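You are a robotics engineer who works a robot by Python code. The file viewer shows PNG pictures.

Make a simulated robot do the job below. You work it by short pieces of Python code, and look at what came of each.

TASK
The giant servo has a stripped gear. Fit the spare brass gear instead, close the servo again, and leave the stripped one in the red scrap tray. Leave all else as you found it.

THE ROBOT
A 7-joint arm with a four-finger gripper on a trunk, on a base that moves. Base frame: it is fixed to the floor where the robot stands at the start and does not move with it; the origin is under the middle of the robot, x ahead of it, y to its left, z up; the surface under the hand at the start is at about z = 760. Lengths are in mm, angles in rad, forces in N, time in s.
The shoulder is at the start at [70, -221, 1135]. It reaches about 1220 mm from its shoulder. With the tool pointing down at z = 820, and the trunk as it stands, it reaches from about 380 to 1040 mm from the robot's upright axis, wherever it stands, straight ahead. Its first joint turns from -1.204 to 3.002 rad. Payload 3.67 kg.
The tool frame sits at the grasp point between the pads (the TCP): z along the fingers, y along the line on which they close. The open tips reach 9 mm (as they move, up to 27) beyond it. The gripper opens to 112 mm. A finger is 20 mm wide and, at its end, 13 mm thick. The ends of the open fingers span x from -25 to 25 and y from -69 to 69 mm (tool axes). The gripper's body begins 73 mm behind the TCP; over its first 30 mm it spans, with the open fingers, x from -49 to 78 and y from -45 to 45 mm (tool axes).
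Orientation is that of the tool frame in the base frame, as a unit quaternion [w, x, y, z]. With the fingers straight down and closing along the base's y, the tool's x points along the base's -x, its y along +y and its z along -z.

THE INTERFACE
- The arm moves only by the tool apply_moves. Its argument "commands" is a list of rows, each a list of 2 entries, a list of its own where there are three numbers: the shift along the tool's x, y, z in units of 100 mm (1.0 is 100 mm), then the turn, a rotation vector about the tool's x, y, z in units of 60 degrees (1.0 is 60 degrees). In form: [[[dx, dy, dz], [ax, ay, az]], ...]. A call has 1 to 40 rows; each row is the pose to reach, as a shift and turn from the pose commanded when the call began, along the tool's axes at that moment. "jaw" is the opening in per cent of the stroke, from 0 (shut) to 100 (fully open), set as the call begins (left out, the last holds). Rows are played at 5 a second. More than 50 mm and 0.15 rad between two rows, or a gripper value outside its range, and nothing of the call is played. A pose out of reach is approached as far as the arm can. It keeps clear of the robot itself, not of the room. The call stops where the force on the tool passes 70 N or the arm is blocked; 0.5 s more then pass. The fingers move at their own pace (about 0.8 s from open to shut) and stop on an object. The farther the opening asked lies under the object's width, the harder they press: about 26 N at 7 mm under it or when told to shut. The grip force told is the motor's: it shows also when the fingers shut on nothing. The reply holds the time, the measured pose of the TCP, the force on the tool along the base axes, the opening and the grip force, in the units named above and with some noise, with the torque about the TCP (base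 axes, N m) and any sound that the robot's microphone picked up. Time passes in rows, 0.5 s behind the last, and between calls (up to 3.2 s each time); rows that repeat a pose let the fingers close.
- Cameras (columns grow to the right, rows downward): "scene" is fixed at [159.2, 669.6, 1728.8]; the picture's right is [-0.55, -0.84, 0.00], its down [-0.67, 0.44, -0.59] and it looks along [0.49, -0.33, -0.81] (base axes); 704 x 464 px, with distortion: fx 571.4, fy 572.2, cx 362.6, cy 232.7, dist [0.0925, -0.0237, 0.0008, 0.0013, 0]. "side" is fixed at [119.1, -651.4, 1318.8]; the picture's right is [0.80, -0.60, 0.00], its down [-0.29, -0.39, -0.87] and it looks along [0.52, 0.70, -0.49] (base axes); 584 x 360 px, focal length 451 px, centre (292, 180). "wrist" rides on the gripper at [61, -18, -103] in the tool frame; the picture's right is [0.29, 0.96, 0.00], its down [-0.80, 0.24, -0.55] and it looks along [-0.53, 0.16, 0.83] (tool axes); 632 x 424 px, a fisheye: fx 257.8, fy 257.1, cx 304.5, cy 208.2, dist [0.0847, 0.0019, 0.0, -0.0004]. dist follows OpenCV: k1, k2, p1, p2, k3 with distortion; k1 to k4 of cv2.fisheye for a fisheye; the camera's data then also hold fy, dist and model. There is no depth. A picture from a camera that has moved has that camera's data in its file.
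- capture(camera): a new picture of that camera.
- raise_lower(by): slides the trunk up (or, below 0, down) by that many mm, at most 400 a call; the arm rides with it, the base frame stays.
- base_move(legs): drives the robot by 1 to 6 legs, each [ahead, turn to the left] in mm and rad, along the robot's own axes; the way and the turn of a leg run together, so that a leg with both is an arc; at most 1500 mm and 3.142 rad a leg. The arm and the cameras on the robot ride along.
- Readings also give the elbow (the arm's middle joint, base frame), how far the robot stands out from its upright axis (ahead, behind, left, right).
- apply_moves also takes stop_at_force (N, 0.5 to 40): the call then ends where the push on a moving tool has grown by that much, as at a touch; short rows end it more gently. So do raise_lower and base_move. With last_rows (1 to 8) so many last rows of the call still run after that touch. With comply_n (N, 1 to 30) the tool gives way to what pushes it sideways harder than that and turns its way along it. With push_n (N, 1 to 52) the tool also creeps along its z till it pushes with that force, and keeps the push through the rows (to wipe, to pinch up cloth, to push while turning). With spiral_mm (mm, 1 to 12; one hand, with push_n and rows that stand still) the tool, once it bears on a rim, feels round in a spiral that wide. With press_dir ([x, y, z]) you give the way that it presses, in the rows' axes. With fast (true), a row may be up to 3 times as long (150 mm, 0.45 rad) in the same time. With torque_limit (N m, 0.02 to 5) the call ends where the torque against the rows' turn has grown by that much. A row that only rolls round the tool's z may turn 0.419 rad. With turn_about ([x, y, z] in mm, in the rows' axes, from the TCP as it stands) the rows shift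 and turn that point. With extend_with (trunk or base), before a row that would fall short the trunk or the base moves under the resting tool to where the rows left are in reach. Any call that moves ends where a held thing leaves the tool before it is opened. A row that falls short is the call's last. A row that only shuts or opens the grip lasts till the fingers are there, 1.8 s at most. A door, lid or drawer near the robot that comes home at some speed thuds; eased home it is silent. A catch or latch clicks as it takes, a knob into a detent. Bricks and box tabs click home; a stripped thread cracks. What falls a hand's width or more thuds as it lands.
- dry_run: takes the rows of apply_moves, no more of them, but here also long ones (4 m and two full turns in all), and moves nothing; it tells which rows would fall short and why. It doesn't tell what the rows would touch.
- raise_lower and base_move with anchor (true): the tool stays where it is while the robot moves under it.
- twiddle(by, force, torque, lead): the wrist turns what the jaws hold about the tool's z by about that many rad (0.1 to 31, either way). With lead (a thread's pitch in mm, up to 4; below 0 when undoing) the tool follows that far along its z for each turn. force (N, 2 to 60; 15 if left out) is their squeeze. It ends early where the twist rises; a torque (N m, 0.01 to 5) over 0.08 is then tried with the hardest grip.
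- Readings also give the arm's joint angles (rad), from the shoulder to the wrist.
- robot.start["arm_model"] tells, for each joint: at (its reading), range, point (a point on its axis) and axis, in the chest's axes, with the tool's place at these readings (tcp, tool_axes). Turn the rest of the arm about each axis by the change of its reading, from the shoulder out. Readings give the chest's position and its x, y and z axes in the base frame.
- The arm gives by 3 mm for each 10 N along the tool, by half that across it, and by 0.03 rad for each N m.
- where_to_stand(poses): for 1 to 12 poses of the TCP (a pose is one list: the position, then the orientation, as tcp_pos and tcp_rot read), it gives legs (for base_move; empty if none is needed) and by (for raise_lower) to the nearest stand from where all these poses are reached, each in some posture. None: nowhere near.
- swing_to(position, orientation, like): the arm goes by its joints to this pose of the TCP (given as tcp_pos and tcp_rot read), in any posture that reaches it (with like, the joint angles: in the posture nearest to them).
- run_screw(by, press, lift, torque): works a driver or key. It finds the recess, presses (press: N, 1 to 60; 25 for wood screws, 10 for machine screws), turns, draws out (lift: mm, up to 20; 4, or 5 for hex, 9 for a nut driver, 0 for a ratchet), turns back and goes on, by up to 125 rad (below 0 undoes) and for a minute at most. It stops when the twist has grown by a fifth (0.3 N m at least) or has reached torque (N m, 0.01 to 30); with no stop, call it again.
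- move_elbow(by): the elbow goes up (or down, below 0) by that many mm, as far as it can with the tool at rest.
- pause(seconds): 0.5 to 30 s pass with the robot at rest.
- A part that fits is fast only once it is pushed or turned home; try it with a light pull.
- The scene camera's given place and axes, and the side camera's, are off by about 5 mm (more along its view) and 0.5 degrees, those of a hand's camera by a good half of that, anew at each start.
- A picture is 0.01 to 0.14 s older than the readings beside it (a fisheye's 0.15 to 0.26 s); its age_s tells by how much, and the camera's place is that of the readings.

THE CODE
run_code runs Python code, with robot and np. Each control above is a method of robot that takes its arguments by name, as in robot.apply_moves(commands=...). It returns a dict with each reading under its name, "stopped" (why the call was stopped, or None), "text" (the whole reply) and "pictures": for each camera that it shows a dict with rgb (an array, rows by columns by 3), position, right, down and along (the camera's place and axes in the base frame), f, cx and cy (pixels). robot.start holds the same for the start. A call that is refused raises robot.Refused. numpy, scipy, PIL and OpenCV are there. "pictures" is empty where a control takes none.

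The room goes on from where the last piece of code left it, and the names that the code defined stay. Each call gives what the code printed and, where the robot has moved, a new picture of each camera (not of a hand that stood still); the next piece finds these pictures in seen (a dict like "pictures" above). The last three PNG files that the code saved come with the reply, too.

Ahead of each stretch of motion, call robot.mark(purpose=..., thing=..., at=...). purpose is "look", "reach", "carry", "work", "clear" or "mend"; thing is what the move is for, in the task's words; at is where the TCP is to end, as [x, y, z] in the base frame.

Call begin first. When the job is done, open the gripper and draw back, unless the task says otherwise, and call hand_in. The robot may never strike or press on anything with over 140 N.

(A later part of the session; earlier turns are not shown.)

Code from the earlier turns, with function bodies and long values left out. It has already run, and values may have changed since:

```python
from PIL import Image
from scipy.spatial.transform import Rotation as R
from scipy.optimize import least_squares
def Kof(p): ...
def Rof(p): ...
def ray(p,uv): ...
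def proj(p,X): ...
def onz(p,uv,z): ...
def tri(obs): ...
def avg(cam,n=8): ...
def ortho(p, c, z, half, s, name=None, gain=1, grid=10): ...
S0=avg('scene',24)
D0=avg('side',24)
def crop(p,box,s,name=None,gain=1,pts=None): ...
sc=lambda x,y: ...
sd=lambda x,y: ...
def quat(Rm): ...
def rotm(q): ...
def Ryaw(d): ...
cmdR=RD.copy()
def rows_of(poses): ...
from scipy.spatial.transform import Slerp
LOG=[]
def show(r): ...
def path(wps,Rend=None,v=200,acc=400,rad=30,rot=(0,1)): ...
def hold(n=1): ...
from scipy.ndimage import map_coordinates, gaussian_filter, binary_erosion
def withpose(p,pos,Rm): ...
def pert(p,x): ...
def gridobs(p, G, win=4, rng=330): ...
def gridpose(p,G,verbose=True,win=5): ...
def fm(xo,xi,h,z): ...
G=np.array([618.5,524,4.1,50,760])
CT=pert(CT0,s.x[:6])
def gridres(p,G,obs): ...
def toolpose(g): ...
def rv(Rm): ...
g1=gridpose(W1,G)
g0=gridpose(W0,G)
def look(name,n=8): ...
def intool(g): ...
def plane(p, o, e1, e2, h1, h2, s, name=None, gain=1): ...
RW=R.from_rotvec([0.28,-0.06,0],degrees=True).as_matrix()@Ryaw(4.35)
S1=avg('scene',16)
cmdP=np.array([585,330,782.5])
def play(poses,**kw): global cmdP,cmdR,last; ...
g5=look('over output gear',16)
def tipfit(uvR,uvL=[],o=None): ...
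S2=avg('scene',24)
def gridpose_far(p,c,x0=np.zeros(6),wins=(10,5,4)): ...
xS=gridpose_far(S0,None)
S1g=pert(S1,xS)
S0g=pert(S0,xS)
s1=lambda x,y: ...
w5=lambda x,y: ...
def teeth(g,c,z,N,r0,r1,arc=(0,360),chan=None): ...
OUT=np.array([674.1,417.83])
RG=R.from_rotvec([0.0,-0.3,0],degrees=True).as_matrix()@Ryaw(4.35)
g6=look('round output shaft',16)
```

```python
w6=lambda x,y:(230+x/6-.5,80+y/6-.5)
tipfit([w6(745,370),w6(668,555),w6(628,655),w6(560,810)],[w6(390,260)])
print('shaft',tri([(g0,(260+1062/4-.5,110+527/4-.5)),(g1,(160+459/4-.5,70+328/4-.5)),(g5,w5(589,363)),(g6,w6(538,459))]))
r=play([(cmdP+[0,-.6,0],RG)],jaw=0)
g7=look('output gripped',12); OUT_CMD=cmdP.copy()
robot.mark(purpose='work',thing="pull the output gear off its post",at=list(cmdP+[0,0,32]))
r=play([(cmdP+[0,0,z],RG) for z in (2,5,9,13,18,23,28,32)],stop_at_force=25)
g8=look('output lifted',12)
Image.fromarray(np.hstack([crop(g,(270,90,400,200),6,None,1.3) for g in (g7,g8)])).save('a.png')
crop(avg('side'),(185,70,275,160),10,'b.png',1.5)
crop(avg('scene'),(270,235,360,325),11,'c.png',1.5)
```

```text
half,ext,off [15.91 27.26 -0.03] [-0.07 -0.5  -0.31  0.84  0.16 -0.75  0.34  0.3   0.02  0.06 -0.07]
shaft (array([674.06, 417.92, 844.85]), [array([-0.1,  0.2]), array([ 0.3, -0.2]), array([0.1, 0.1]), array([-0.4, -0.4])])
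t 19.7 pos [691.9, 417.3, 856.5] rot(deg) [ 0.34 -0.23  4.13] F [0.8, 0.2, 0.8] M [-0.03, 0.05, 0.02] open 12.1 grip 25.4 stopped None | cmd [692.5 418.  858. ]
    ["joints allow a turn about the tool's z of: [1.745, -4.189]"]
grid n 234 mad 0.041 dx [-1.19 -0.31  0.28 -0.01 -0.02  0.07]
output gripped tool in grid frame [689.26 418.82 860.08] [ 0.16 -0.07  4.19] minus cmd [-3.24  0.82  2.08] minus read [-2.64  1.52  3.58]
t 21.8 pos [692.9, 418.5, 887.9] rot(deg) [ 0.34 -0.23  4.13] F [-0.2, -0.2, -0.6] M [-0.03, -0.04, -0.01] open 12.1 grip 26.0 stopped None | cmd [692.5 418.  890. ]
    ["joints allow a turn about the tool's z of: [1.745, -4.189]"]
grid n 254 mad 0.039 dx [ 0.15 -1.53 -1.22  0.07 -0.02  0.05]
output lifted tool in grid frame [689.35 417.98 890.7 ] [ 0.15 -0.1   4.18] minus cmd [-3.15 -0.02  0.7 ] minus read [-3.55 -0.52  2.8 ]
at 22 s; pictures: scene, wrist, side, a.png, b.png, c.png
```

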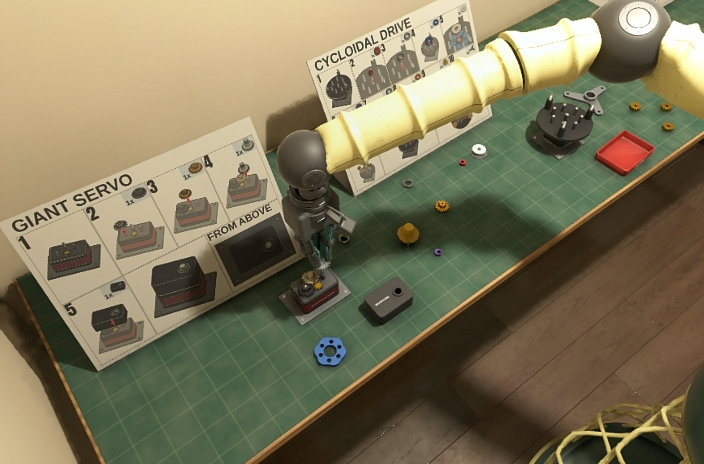

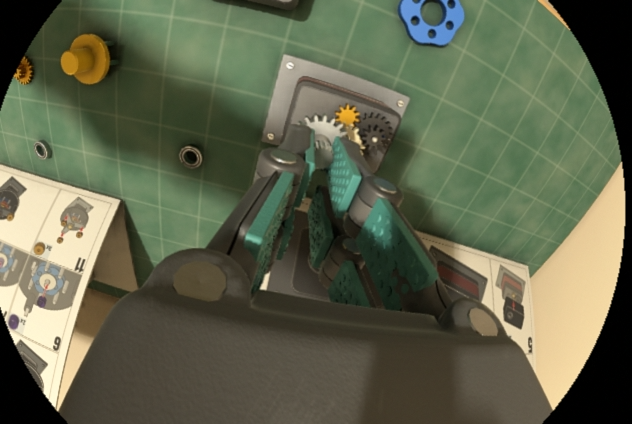

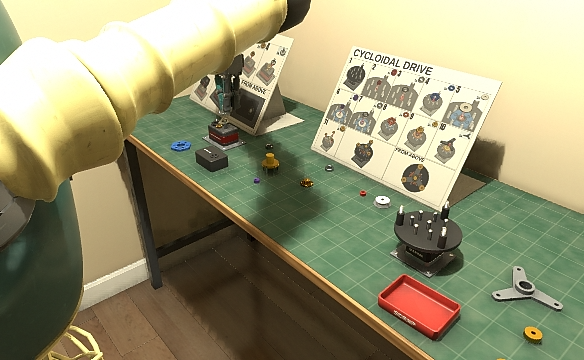

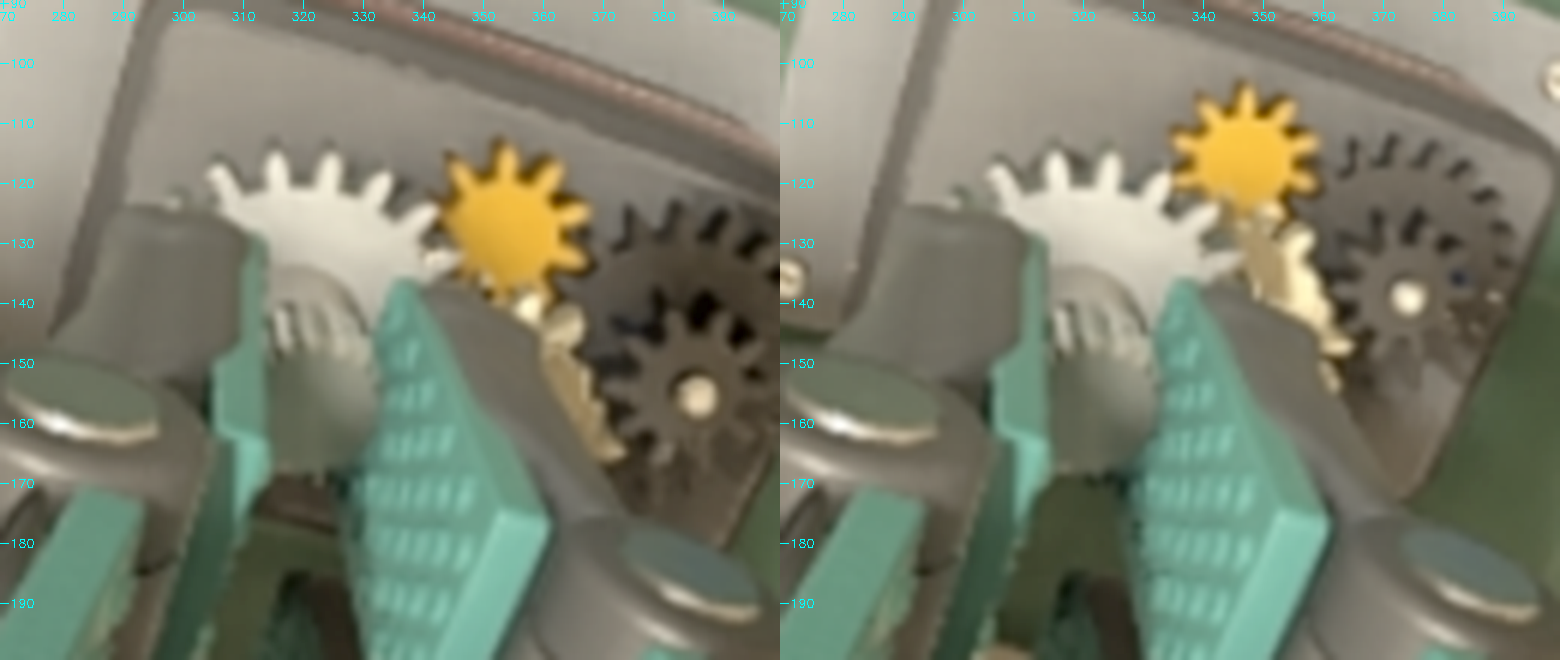

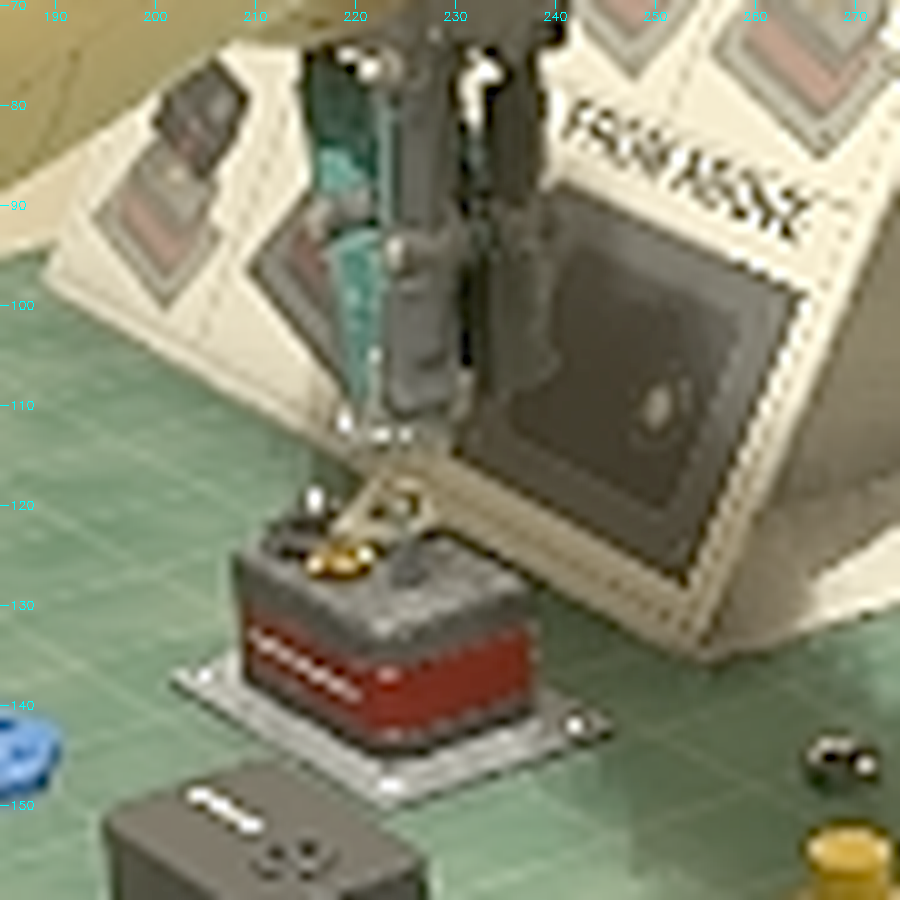

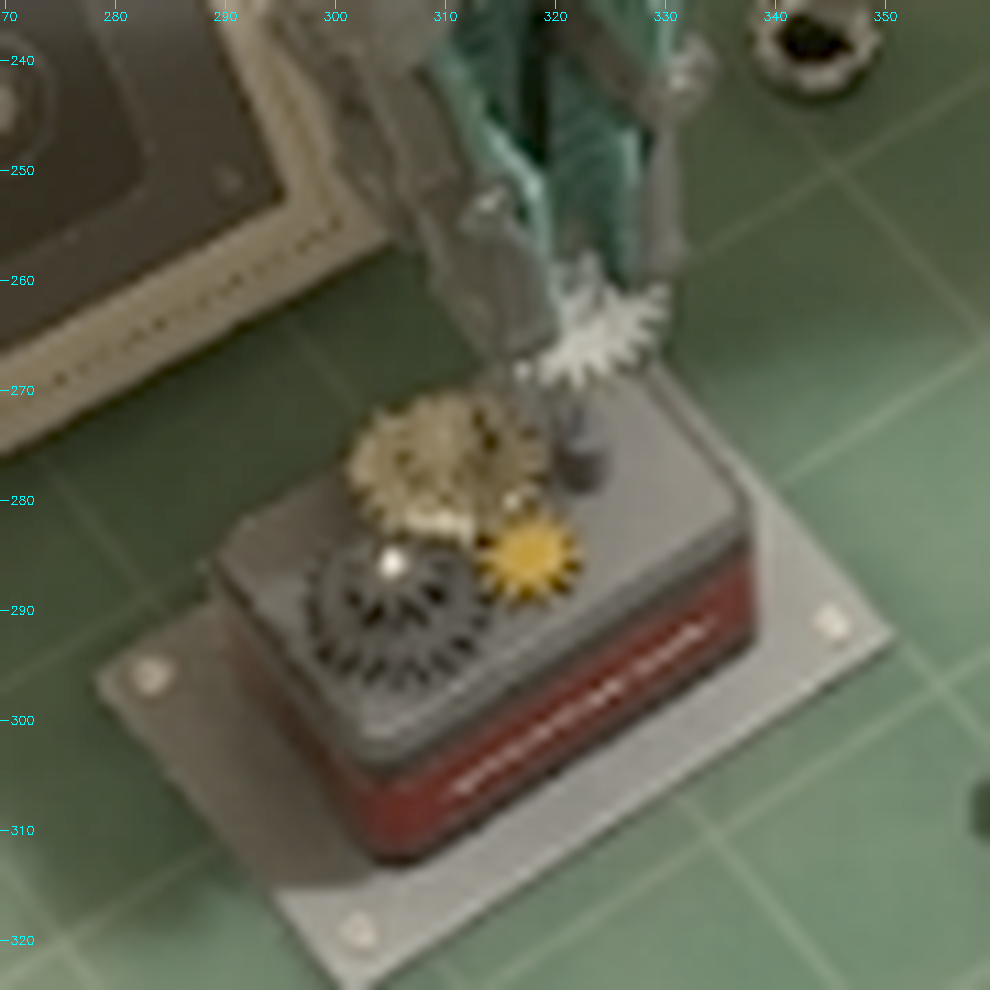

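```python
robot.mark(purpose='carry',thing="the output gear, to the free mat",at=[693,308,796])
r=play(path([[693,308,890],[693,308,804]],RG,v=170,rad=40))
r=play([(cmdP+[0,0,-z],RG) for z in (3,5.5,7,8.5,10,11.5,13)],stop_at_force=2.5)
g9=look('output down',12)
S3=pert(avg('scene',24),xS); D3=avg('side',16)
crop(g9,(270,90,400,200),7,'a.png',1.3)
crop(S3,(285,255,345,310),16,'c.png',1.3)
crop(D3,(195,100,275,170),12,'b.png',1.5)
```

```text
t 23.8 pos [693.7, 307.9, 803.3] rot(deg) [ 0.34 -0.23  4.13] F [-0.1, -0.1, -1.3] M [0.0, -0.04, -0.04] open 12.1 grip 25.9 stopped None | cmd [693. 308. 804.]
    ["joints allow a turn about the tool's z of: [1.745, -4.189]"]
t 25.3 pos [693.1, 308.1, 796.1] rot(deg) [ 0.46 -0.23  4.13] F [-0.5, 0.3, 1.2] M [-0.01, 0.02, -0.01] open 12.1 grip 25.9 stopped stopped in row 5: the force on the tool changed by as much as was asked; the commanded pose now lies on the row's line, as far along as the tool got | cmd [693.  308.  796.1]
    ["joints allow a turn about the tool's z of: [1.745, -4.189]", "stopped in row 5: the force on the tool changed by as much as was asked; the commanded pose now lies on the row's line, as far along as the tool got"]
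grid n 113 mad 0.055 dx [-0.2  -0.76  0.18 -0.12  0.08  0.04]
output down tool in grid frame [690.49 308.62 798.56] [ 0.19 -0.04  4.19] minus cmd [-2.51  0.62  2.46] minus read [-2.61  0.52  2.46]
at 25 s; pictures: scene, wrist, side, a.png, c.png, b.png
```

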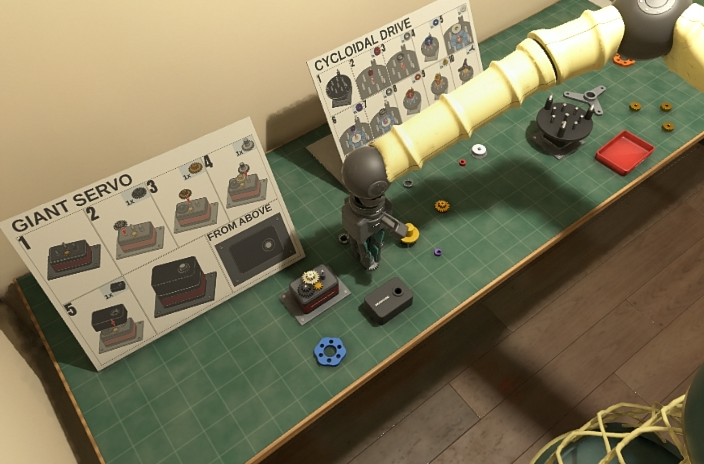

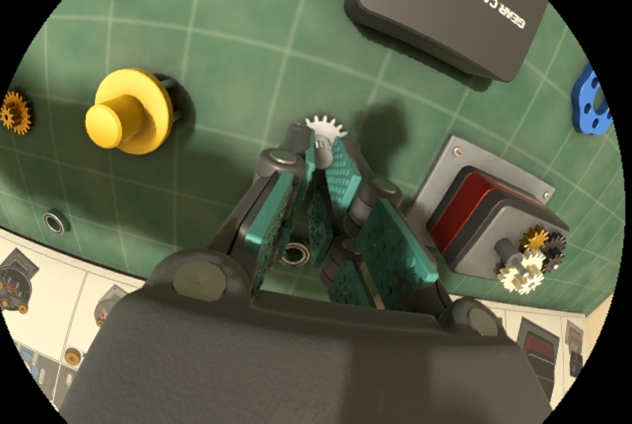

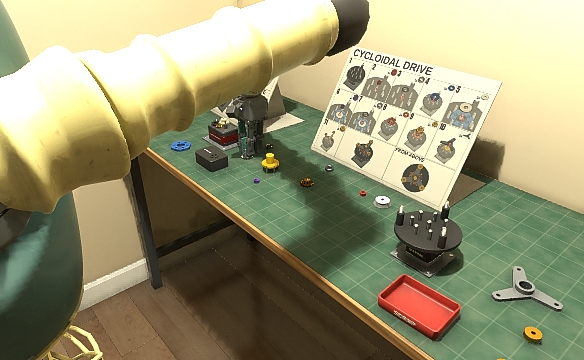

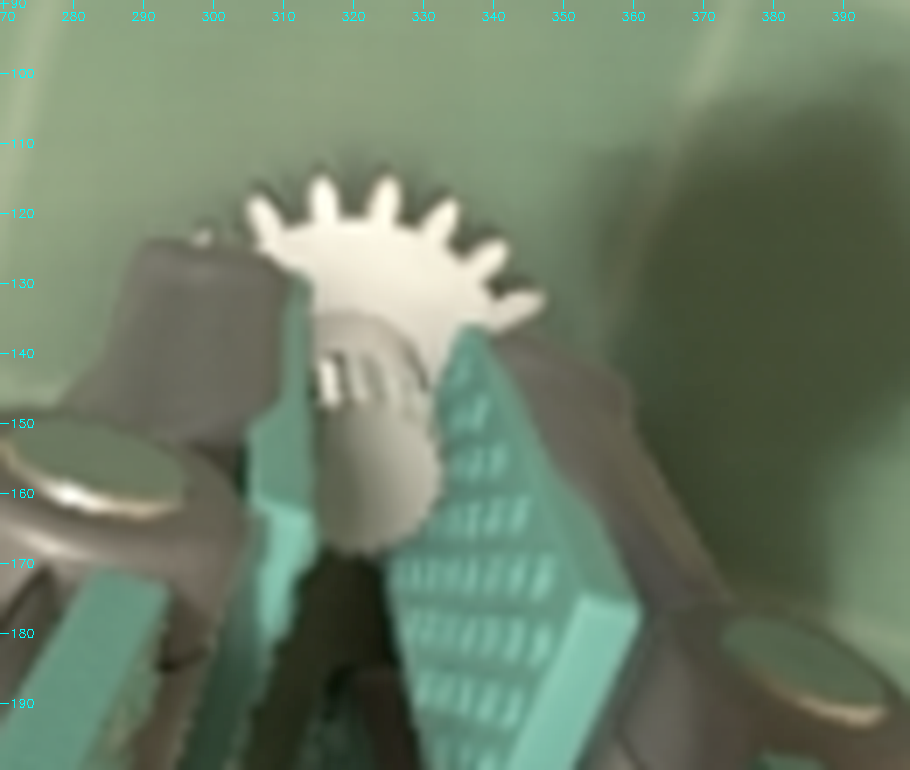

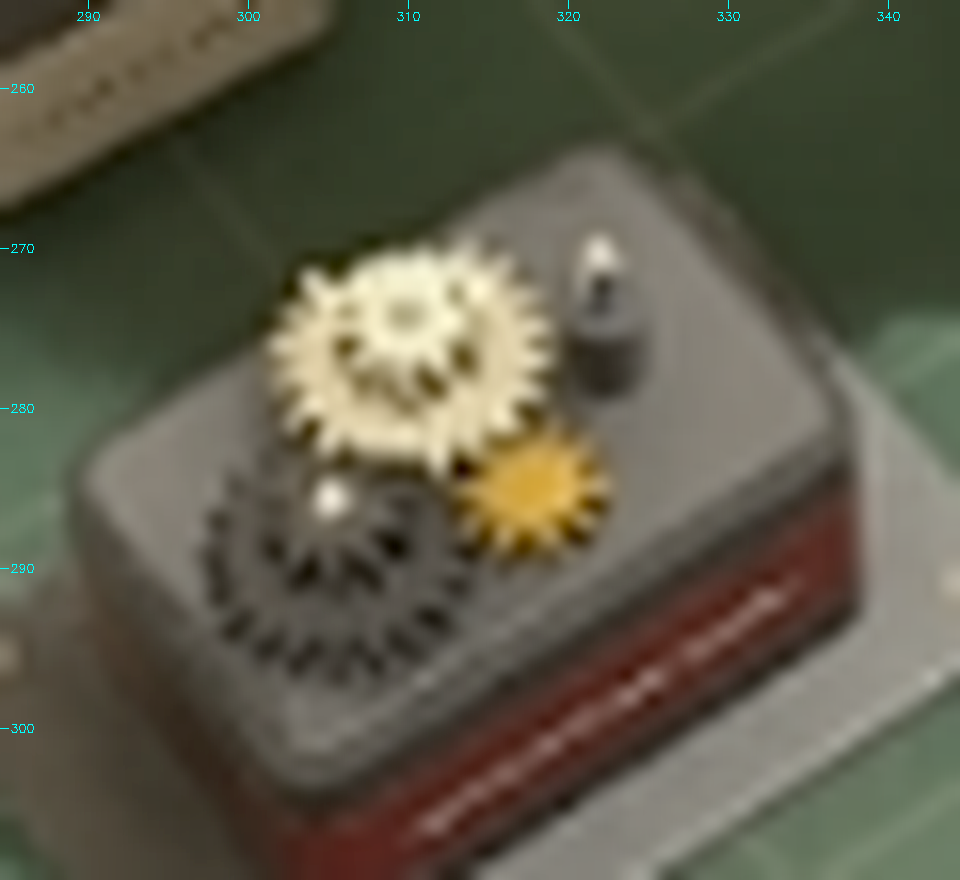

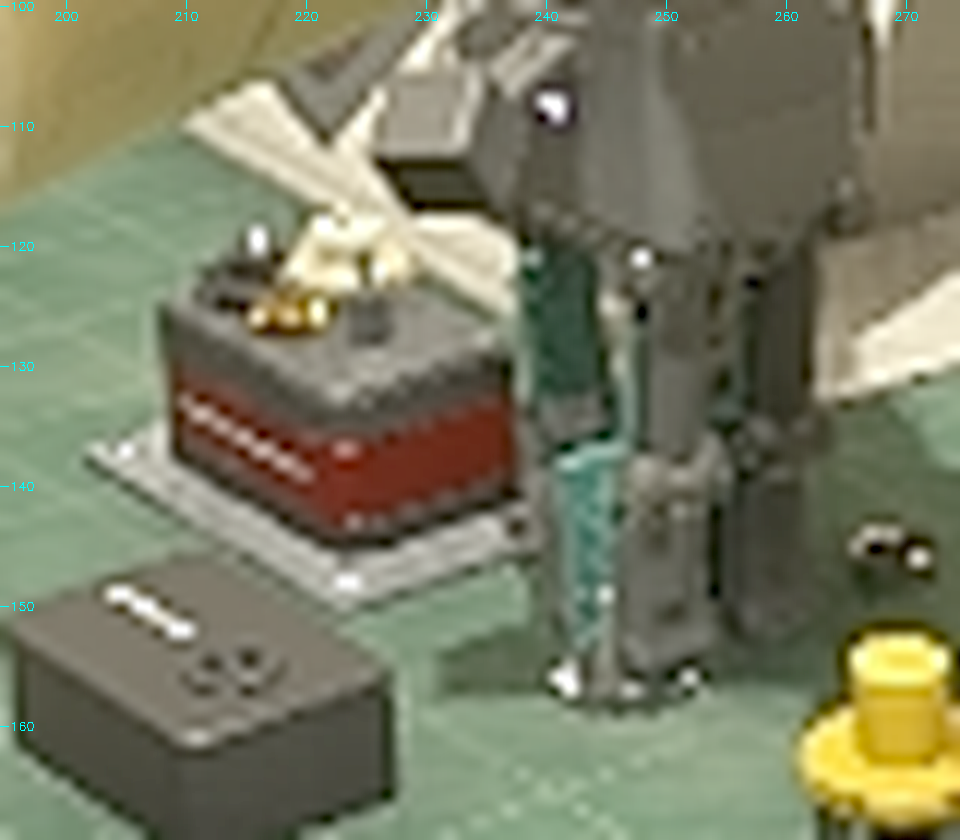

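```python
OUT_PARK=cmdP.copy()
MID=np.array([680.7,439.35]); DARK=np.array([667.1,457.35])
for z in (827,828,829,830): print('cream pinion',z,teeth(g5,MID,z,10,6.8,8.3),[teeth(g5,MID,z,10,6.8,8.3,(a,a+144)) for a in (90,180,270)])
for z in (819,820,821,822,823): print('dark pinion',z,[teeth(g,DARK,z,10,6.8,8.3) for g in (g5,g6,g7,g8)])
crop(g9,(480,215,580,305),10,'a.png',1.3)
Image.fromarray(np.hstack([ortho(g,DARK,821,20,12,None,1.8) for g in (g5,g7,g8)])).save('b.png')
Image.fromarray(np.hstack([ortho(g,(712,96),765,25,10,None,1.3) for g in (g0,g9,S3)])).save('c.png')
```

```text
cream pinion 827 (0.43, 12.6) [(32.69, 21.7), (4.25, 20.2), (5.15, 17.3)]
cream pinion 828 (0.36, 17.9) [(35.3, 22.8), (2.03, 26.7), (2.12, 15.9)]
cream pinion 829 (0.13, 19.0) [(1.84, 23.0), (0.15, 30.9), (35.18, 14.6)]
cream pinion 830 (35.68, 16.0) [(4.41, 22.2), (34.35, 31.6), (32.46, 13.4)]
dark pinion 819 [(35.03, 2.3), (31.55, 4.2), (34.31, 0.6), (2.51, 1.8)]
dark pinion 820 [(2.4, 5.5), (35.06, 4.4), (3.24, 5.8), (3.7, 5.7)]
dark pinion 821 [(3.14, 7.8), (1.94, 4.7), (3.45, 9.3), (3.84, 8.1)]
dark pinion 822 [(3.44, 8.2), (4.4, 4.7), (3.51, 9.7), (3.82, 8.5)]
dark pinion 823 [(3.52, 6.8), (6.78, 4.2), (3.5, 7.0), (3.67, 6.9)]
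at 25 s; pictures: a.png, b.png, c.png
```

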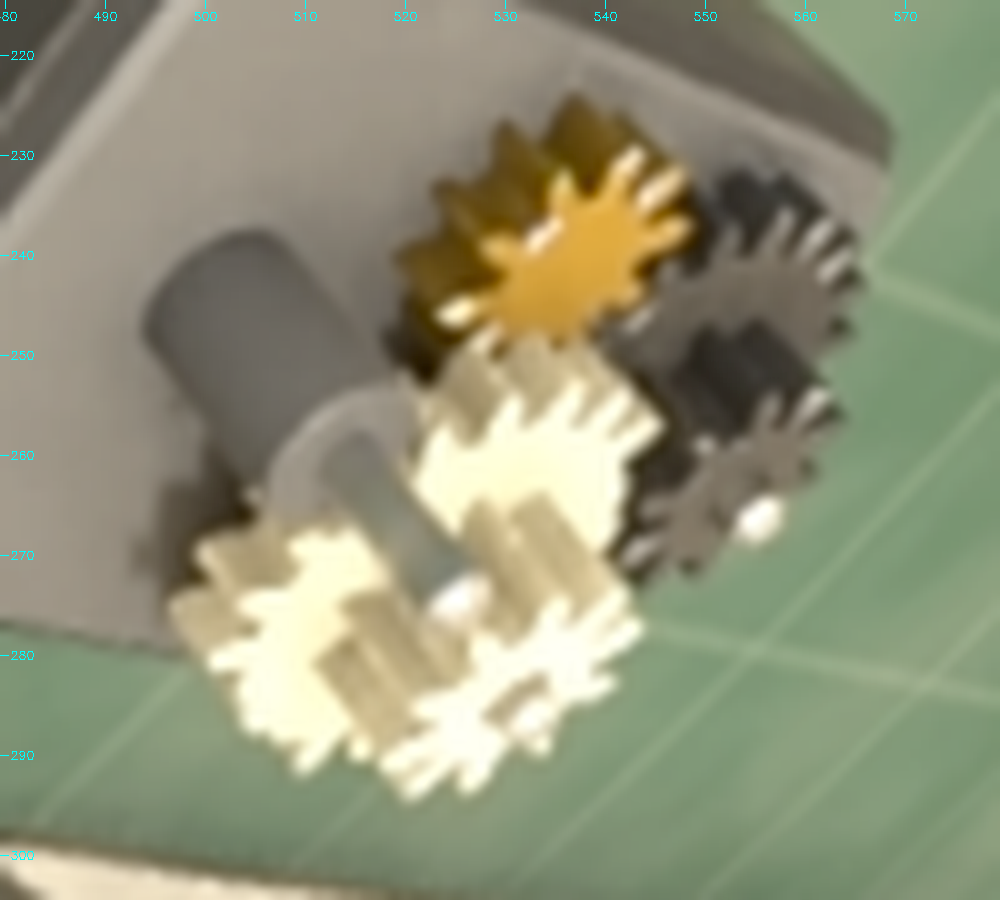

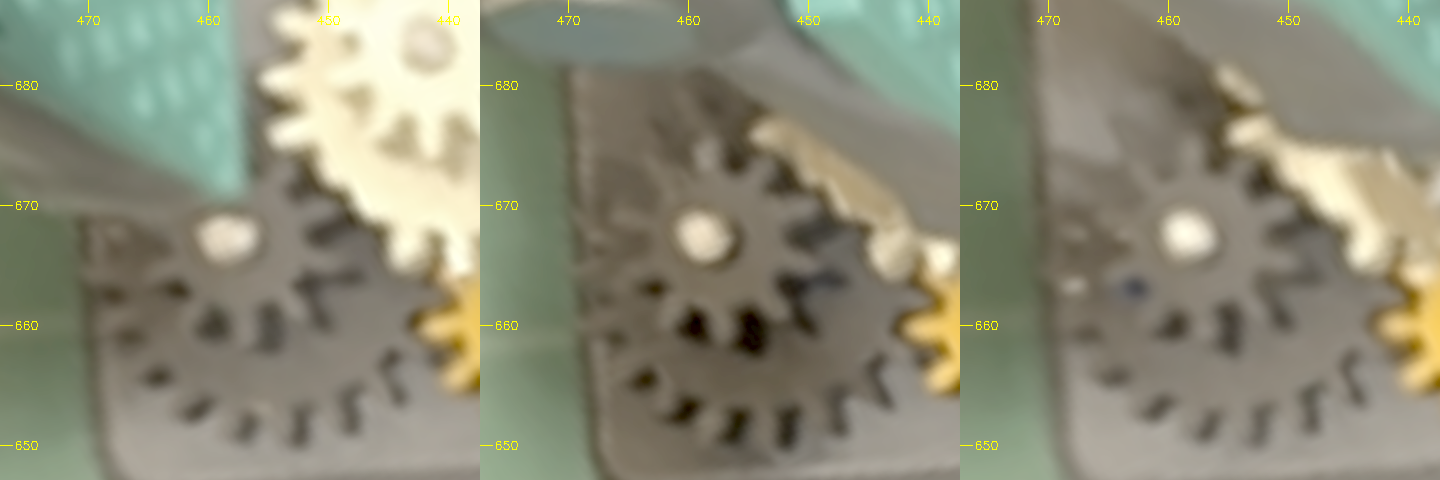

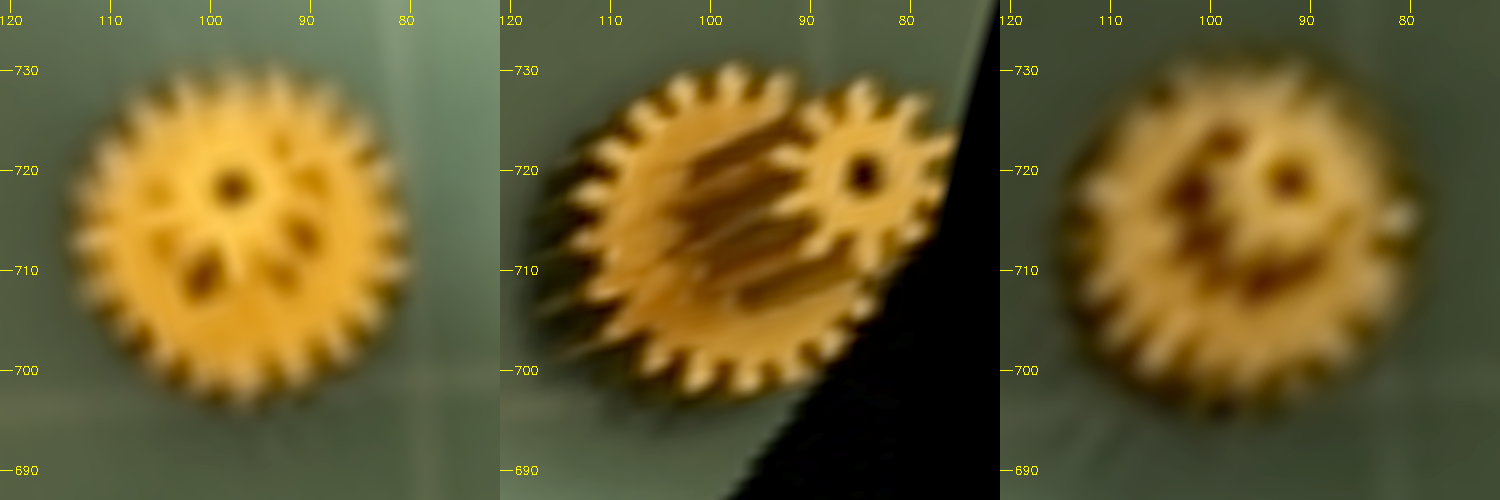

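```python
w9=lambda x,y:(480+x/10-.5,215+y/10-.5); w7=lambda x,y:(270+x/6-.5,90+y/6-.5); s3=lambda x,y:(285+x/16-.5,255+y/16-.5)
print('dark pin',tri([(g9,w9(758,520)),(g7,w7(697,397)),(g8,w7(1408-780,297)),(S3,s3(330,497))]))
print('cream bore',tri([(g9,w9(522,705)),(g5,w5(717,426)),(S3,s3(407,315))]))
print('out pin',tri([(g9,w9(459,600)),(S3,s3(600,252))]), [(z,onz(g9,w9(459,600),z)) for z in (828,829,830)])
def back(g,c,z,half,s,x,y): return proj(g,[c[0]+half-y/s,c[1]+half-x/s,z])[0]
BR,e=tri([(g0,back(g0,(712,96),765,25,10,233,188)),(g9,back(g9,(712,96),765,25,10,365,175)),(S3,back(S3,(712,96),765,25,10,290,180))]); print('brass bore',BR,e)
for z in (763,764,765,766): print('brass wheel',z,[teeth(g,BR,z,20,14.5,15.8) for g in (g0,g9)])
for z in (772,773,774,775): print('brass pinion',z,[teeth(g,BR,z,10,6.8,8.3) for g in (g0,g9)])
for z in (820,821,822,823): print('dark pinion',z,teeth(g9,DARK,z,10,6.8,8.3))
for z in (827,828,829,830): print('cream pinion',z,teeth(g9,MID,z,10,6.8,8.3))
for z in (818,819,820,821,822): print('cream wheel',z,teeth(g9,MID,z,20,14.5,15.8),teeth(g5,MID,z,20,14.5,15.8))
Image.fromarray(np.hstack([ortho(g,(675,440),821,35,10,None,1.3) for g in (g5,g9)])).save('a.png')
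```

```text
dark pin (array([667.08, 457.51, 823.31]), [array([0. , 0.1]), array([-0.2,  0.3]), array([0.2, 0.3]), array([0.2, 0.2])])
cream bore (array([680.68, 439.39, 829.06]), [array([ 0. , -0.1]), array([-0., -0.]), array([-0., -0.])])
out pin (array([673.59, 417.36, 832.42]), [array([-0.1,  0.3]), array([0. , 0.1])]) [(828, array([[676.08, 426.13, 828.  ]])), (829, array([[675.48, 424.11, 829.  ]])), (830, array([[674.88, 422.1 , 830.  ]]))]
brass bore [714.21  96.75 773.14] [array([0., 0.]), array([ 0.1, -0. ]), array([ 0.1, -0. ])]
brass wheel 763 [(3.85, 8.1), (12.38, 9.6)]
brass wheel 764 [(3.75, 10.4), (3.6, 8.4)]
brass wheel 765 [(3.7, 10.1), (3.79, 15.3)]
brass wheel 766 [(3.63, 7.4), (12.25, 7.4)]
brass pinion 772 [(3.32, 5.8), (21.0, 2.6)]
brass pinion 773 [(3.14, 7.2), (3.02, 20.0)]
brass pinion 774 [(2.7, 6.6), (6.19, 6.1)]
brass pinion 775 [(1.49, 4.6), (22.53, 5.9)]
dark pinion 820 (19.06, 1.7)
dark pinion 821 (4.28, 9.2)
dark pinion 822 (22.32, 4.3)
dark pinion 823 (6.92, 0.5)
cream pinion 827 (14.05, 0.3)
cream pinion 828 (35.77, 13.5)
cream pinion 829 (35.42, 8.9)
cream pinion 830 (14.67, 1.6)
cream wheel 818 (2.66, 3.0) (17.08, 14.2)
cream wheel 819 (17.3, 1.1) (17.45, 17.5)
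cream wheel 820 (17.73, 14.1) (17.78, 18.0)
cream wheel 821 (9.54, 4.1) (0.16, 15.7)
cream wheel 822 (16.19, 3.2) (0.7, 11.6)
at 25 s; pictures: a.png
```

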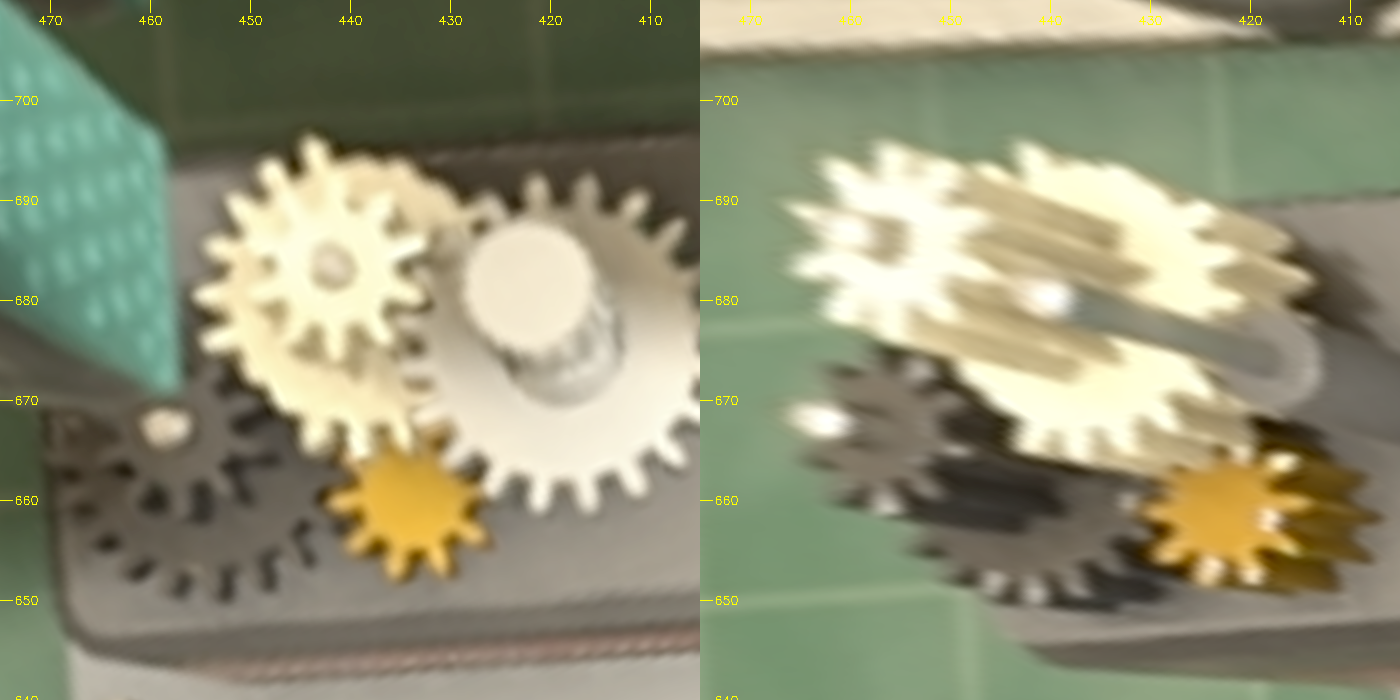

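```python
def RY(d): return R.from_rotvec([-0.1,-0.28,0],degrees=True).as_matrix()@Ryaw(d+0.15)
def tcp_for(c,yaw,off): a=np.radians(yaw); return np.array([c[0]+off*np.cos(a),c[1]+off*np.sin(a)])
T=tcp_for(MID,72,13.5)+[3.3,-0.6]
print(T,robot.dry_run(commands=rows_of([([693,308,880],RG),([T[0],T[1],875],RY(72)),([T[0],T[1],848],RY(72))]))['text'])
robot.mark(purpose='clear',thing="the output gear",at=[693,308,830])
r=play(hold(1),jaw=26)
robot.mark(purpose='reach',thing="the stripped gear",at=[T[0],T[1],848])
r=play(path([[693,308,886],[T[0],T[1],886],[T[0],T[1],868]],RY(72),v=150,rad=[45,18],rot=(.14,.95)))
g10=look('over stripped',16)
def intoolxyz(g,X): return g['tool'][1].T@(np.array(X,float)-g['tool'][0])
for n,X in [('mid',[*MID,828.5]),('dark pin',[*DARK,824]),('out pin',[673.8,417.6,832.5])]: print(n,intoolxyz(g10,X))
ortho(g10,(678,440),828,40,12,'a.png',1.3)
```

```text
[688.17 451.59] every row is in reach
t 25.9 pos [693.3, 308.0, 795.8] rot(deg) [ 0.46 -0.23  4.13] F [1.0, 0.4, 1.2] M [0.02, 0.0, 0.04] open 28.9 grip 0.1 stopped None | cmd [693.  308.  796.1]
    ['mean force: [0.07, -0.31, 0.31]', "joints allow a turn about the tool's z of: [1.745, -4.189]"]
t 29.2 pos [688.7, 451.7, 869.5] rot(deg) [ 0.   -0.25 72.18] F [0.1, 0.0, 0.3] M [-0.01, 0.02, 0.03] open 28.9 grip 0.0 stopped None | cmd [688.17 451.59 868.  ]
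    ["joints allow a turn about the tool's z of: [1.396, -2.967]"]
grid n 122 mad 0.044 dx [ 0.14  3.24  1.01 -0.12  0.12 -0.01]
over stripped tool in grid frame [685.21 452.14 871.31] [-0.18  0.01 72.29] minus cmd [-2.96  0.55  3.31] minus read [-3.49  0.44  1.81]
mid [13.47  0.5  42.84]
dark pin [ 0.45 18.95 47.27]
out pin [36.3   0.45 38.88]
at 29 s; pictures: scene, wrist, side, a.png
```

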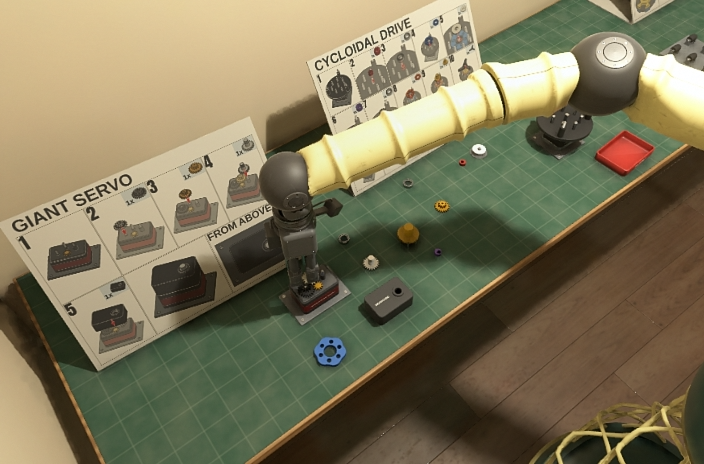

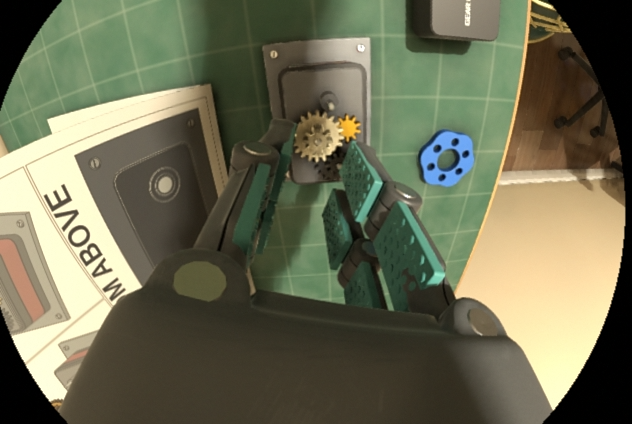

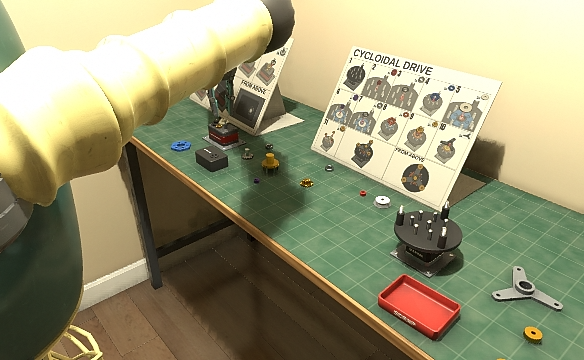

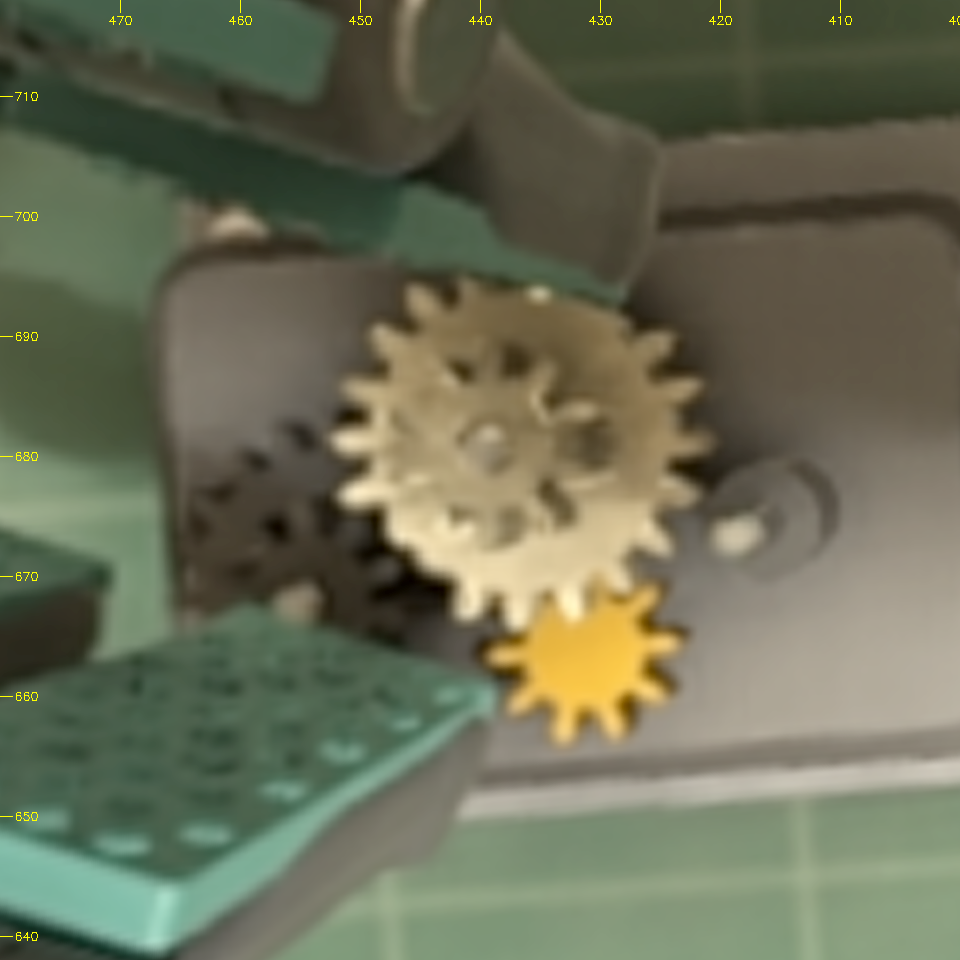

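```python
p0=cmdP.copy(); d=np.array([-.45,.15,0])
r=play([(p0+d*min(1,z/10)+[0,0,-z],RY(72)) for z in (4,9,14,17.5,19.5,20.5)],stop_at_force=3)
g11=look('round stripped',12)
print('mid',intoolxyz(g11,[*MID,828.5]))
if not r['stopped']:
    r=play(hold(1),jaw=0)
    g12=look('stripped gripped',12); MID_CMD=cmdP.copy()
    print('mid',intoolxyz(g12,[*MID,828.5]))
    Image.fromarray(np.hstack([crop(g,(260,90,390,200),6,None,1.3) for g in (g11,g12)])).save('a.png')
```

```text
t 30.6 pos [688.6, 450.7, 848.5] rot(deg) [ 0.   -0.25 72.18] F [-1.1, -0.3, 2.2] M [0.0, 0.06, 0.0] open 28.9 grip 0.0 stopped None | cmd [687.72 451.74 847.5 ]
    ["joints allow a turn about the tool's z of: [1.396, -2.967]"]
grid n 108 mad 0.046 dx [ 0.35  1.89 -0.49 -0.03 -0.01 -0.07]
round stripped tool in grid frame [685.17 451.81 850.99] [-0.19 -0.12 72.22] minus cmd [-2.55  0.07  3.49] minus read [-3.43  1.11  2.49]
mid [13.22  0.53 22.49]
t 31.4 pos [688.4, 450.9, 848.3] rot(deg) [ 0.   -0.25 72.18] F [-0.1, -0.7, 1.7] M [0.0, 0.01, -0.01] open 17.1 grip 25.6 stopped None | cmd [687.72 451.74 847.5 ]
    ['mean force: [-0.57, 0.04, 2.27]', "joints allow a turn about the tool's z of: [1.396, -2.967]"]
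grid n 108 mad 0.037 dx [ 0.54  1.73 -0.96  0.01  0.03 -0.07]
stripped gripped tool in grid frame [685.17 451.95 850.32] [-0.12 -0.03 72.22] minus cmd [-2.55  0.21  2.82] minus read [-3.23  1.05  2.02]
mid [13.35  0.45 21.83]
at 31 s; pictures: scene, wrist, side, a.png
```

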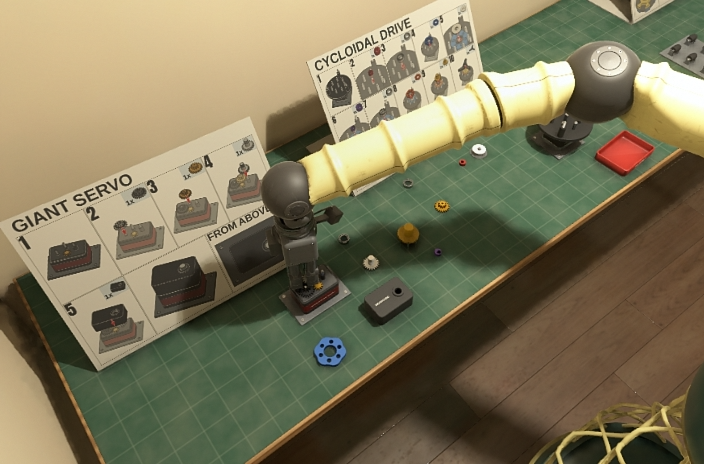

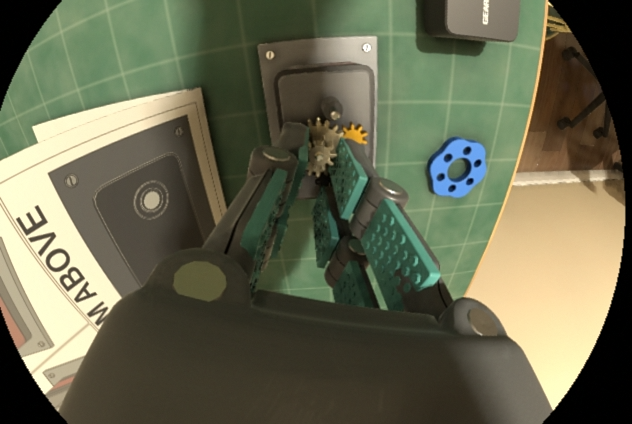

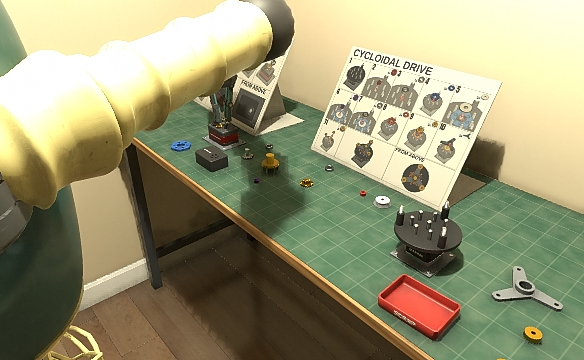

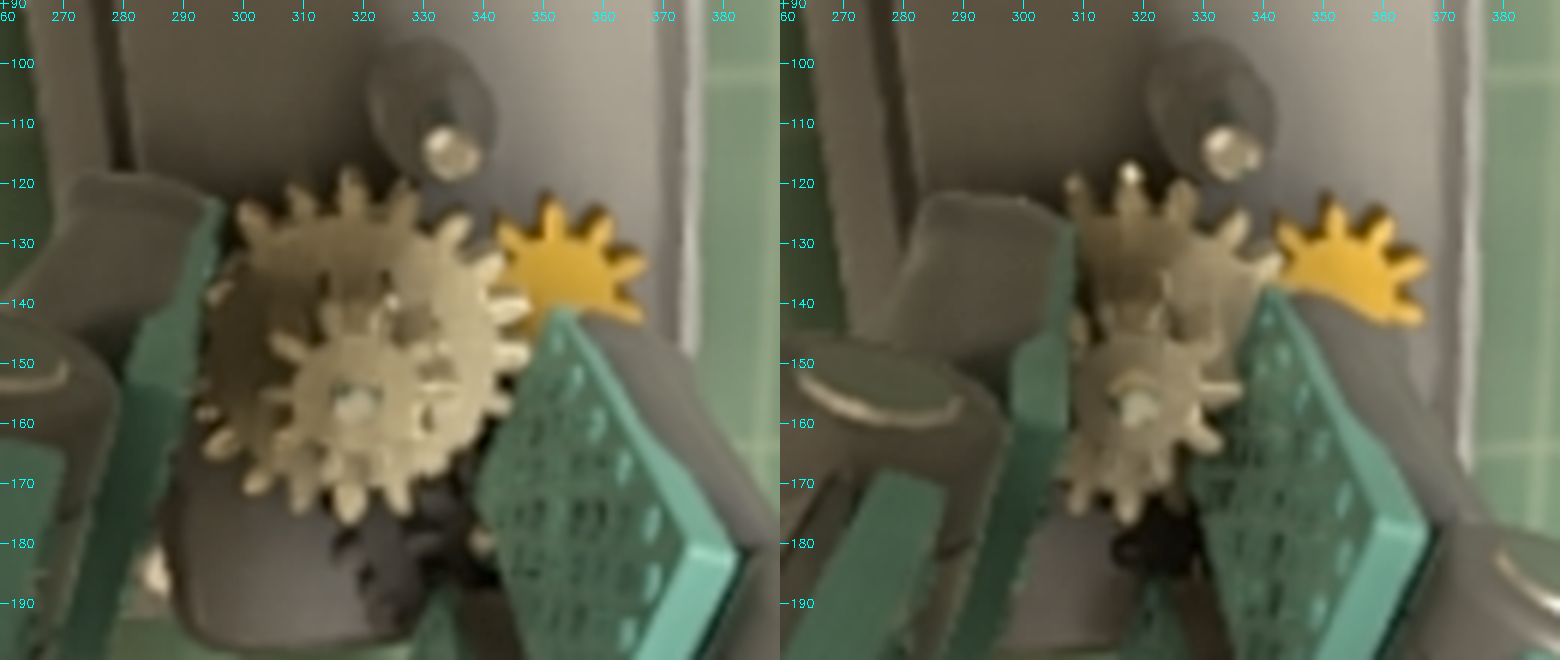

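```python
robot.mark(purpose='work',thing="pull the stripped gear off its pin",at=list(cmdP+[0,0,28]))
r=play([(cmdP+[0,0,z],RY(72)) for z in (2,5,9,13,18,23,28)],stop_at_force=20)
g13=look('stripped lifted',12)
Image.fromarray(np.hstack([crop(g,(260,90,390,200),6,None,1.3) for g in (g12,g13)])).save('a.png')
xD=gridpose_far(D0,None); D0g=pert(D0,xD)
Image.fromarray(np.hstack([ortho(g,(650,-320),782,130,3,None,1.2,grid=50) for g in (S0g,D0g)])).save('b.png')
crop(D0,(365,190,485,350),6,'c.png')
c6=lambda x,y:(520+x/6-.5,20+y/6-.5)
print('pillar',tri([(S0g,c6(187,447)),(D0g,(448,200))]),tri([(S0g,c6(268,608)),(D0g,(402,206))]),tri([(S0g,c6(437,508)),(D0g,(445,227))]))
print('rim',tri([(S0g,c6(458,800)),(D0g,(404,275))]),tri([(S0g,c6(630,662)),(D0g,(461,305))]),tri([(S0g,c6(808,768)),(D0g,(436,332))]),tri([(S0g,c6(635,910)),(D0g,(378,296))]))
```

```text
t 33.2 pos [686.3, 452.5, 875.4] rot(deg) [ 0.   -0.25 72.18] F [-0.3, 0.9, -0.1] M [0.03, -0.02, -0.01] open 17.1 grip 26.0 stopped None | cmd [687.72 451.74 875.5 ]
    ["joints allow a turn about the tool's z of: [1.396, -2.967]"]
grid n 112 mad 0.037 dx [ 1.52  2.73 -2.32 -0.13 -0.04  0.05]
stripped lifted tool in grid frame [685.49 451.99 875.68] [-0.18 -0.16 72.22] minus cmd [-2.23  0.25  0.18] minus read [-0.81 -0.51  0.28]
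449 0.018348590483135054 [ 3.13  6.41 -2.27 -0.27  0.44  0.05]
pillar (array([ 778.28, -246.57,  863.11]), [array([-0. , -0.4]), array([-0.3,  0.3])]) (array([ 697.05, -207.8 ,  862.68]), [array([0. , 0.3]), array([ 0.3, -0.3])]) (array([ 702.92, -296.74,  862.98]), [array([-0. , -0.4]), array([-0.4,  0.3])])
rim (array([ 636.85, -277.77,  778.04]), [array([-0. , -0.1]), array([-0.1,  0.1])]) (array([ 651.6 , -382.51,  781.56]), [array([-0.1, -0.3]), array([-0.3,  0.3])]) (array([ 576.31, -392.87,  780.43]), [array([-0. , -0.1]), array([-0.1,  0.1])]) (array([ 562.19, -287.19,  779.19]), [array([-0. , -0.1]), array([-0.2,  0.1])])
at 33 s; pictures: scene, wrist, side, a.png, b.png, c.png
```

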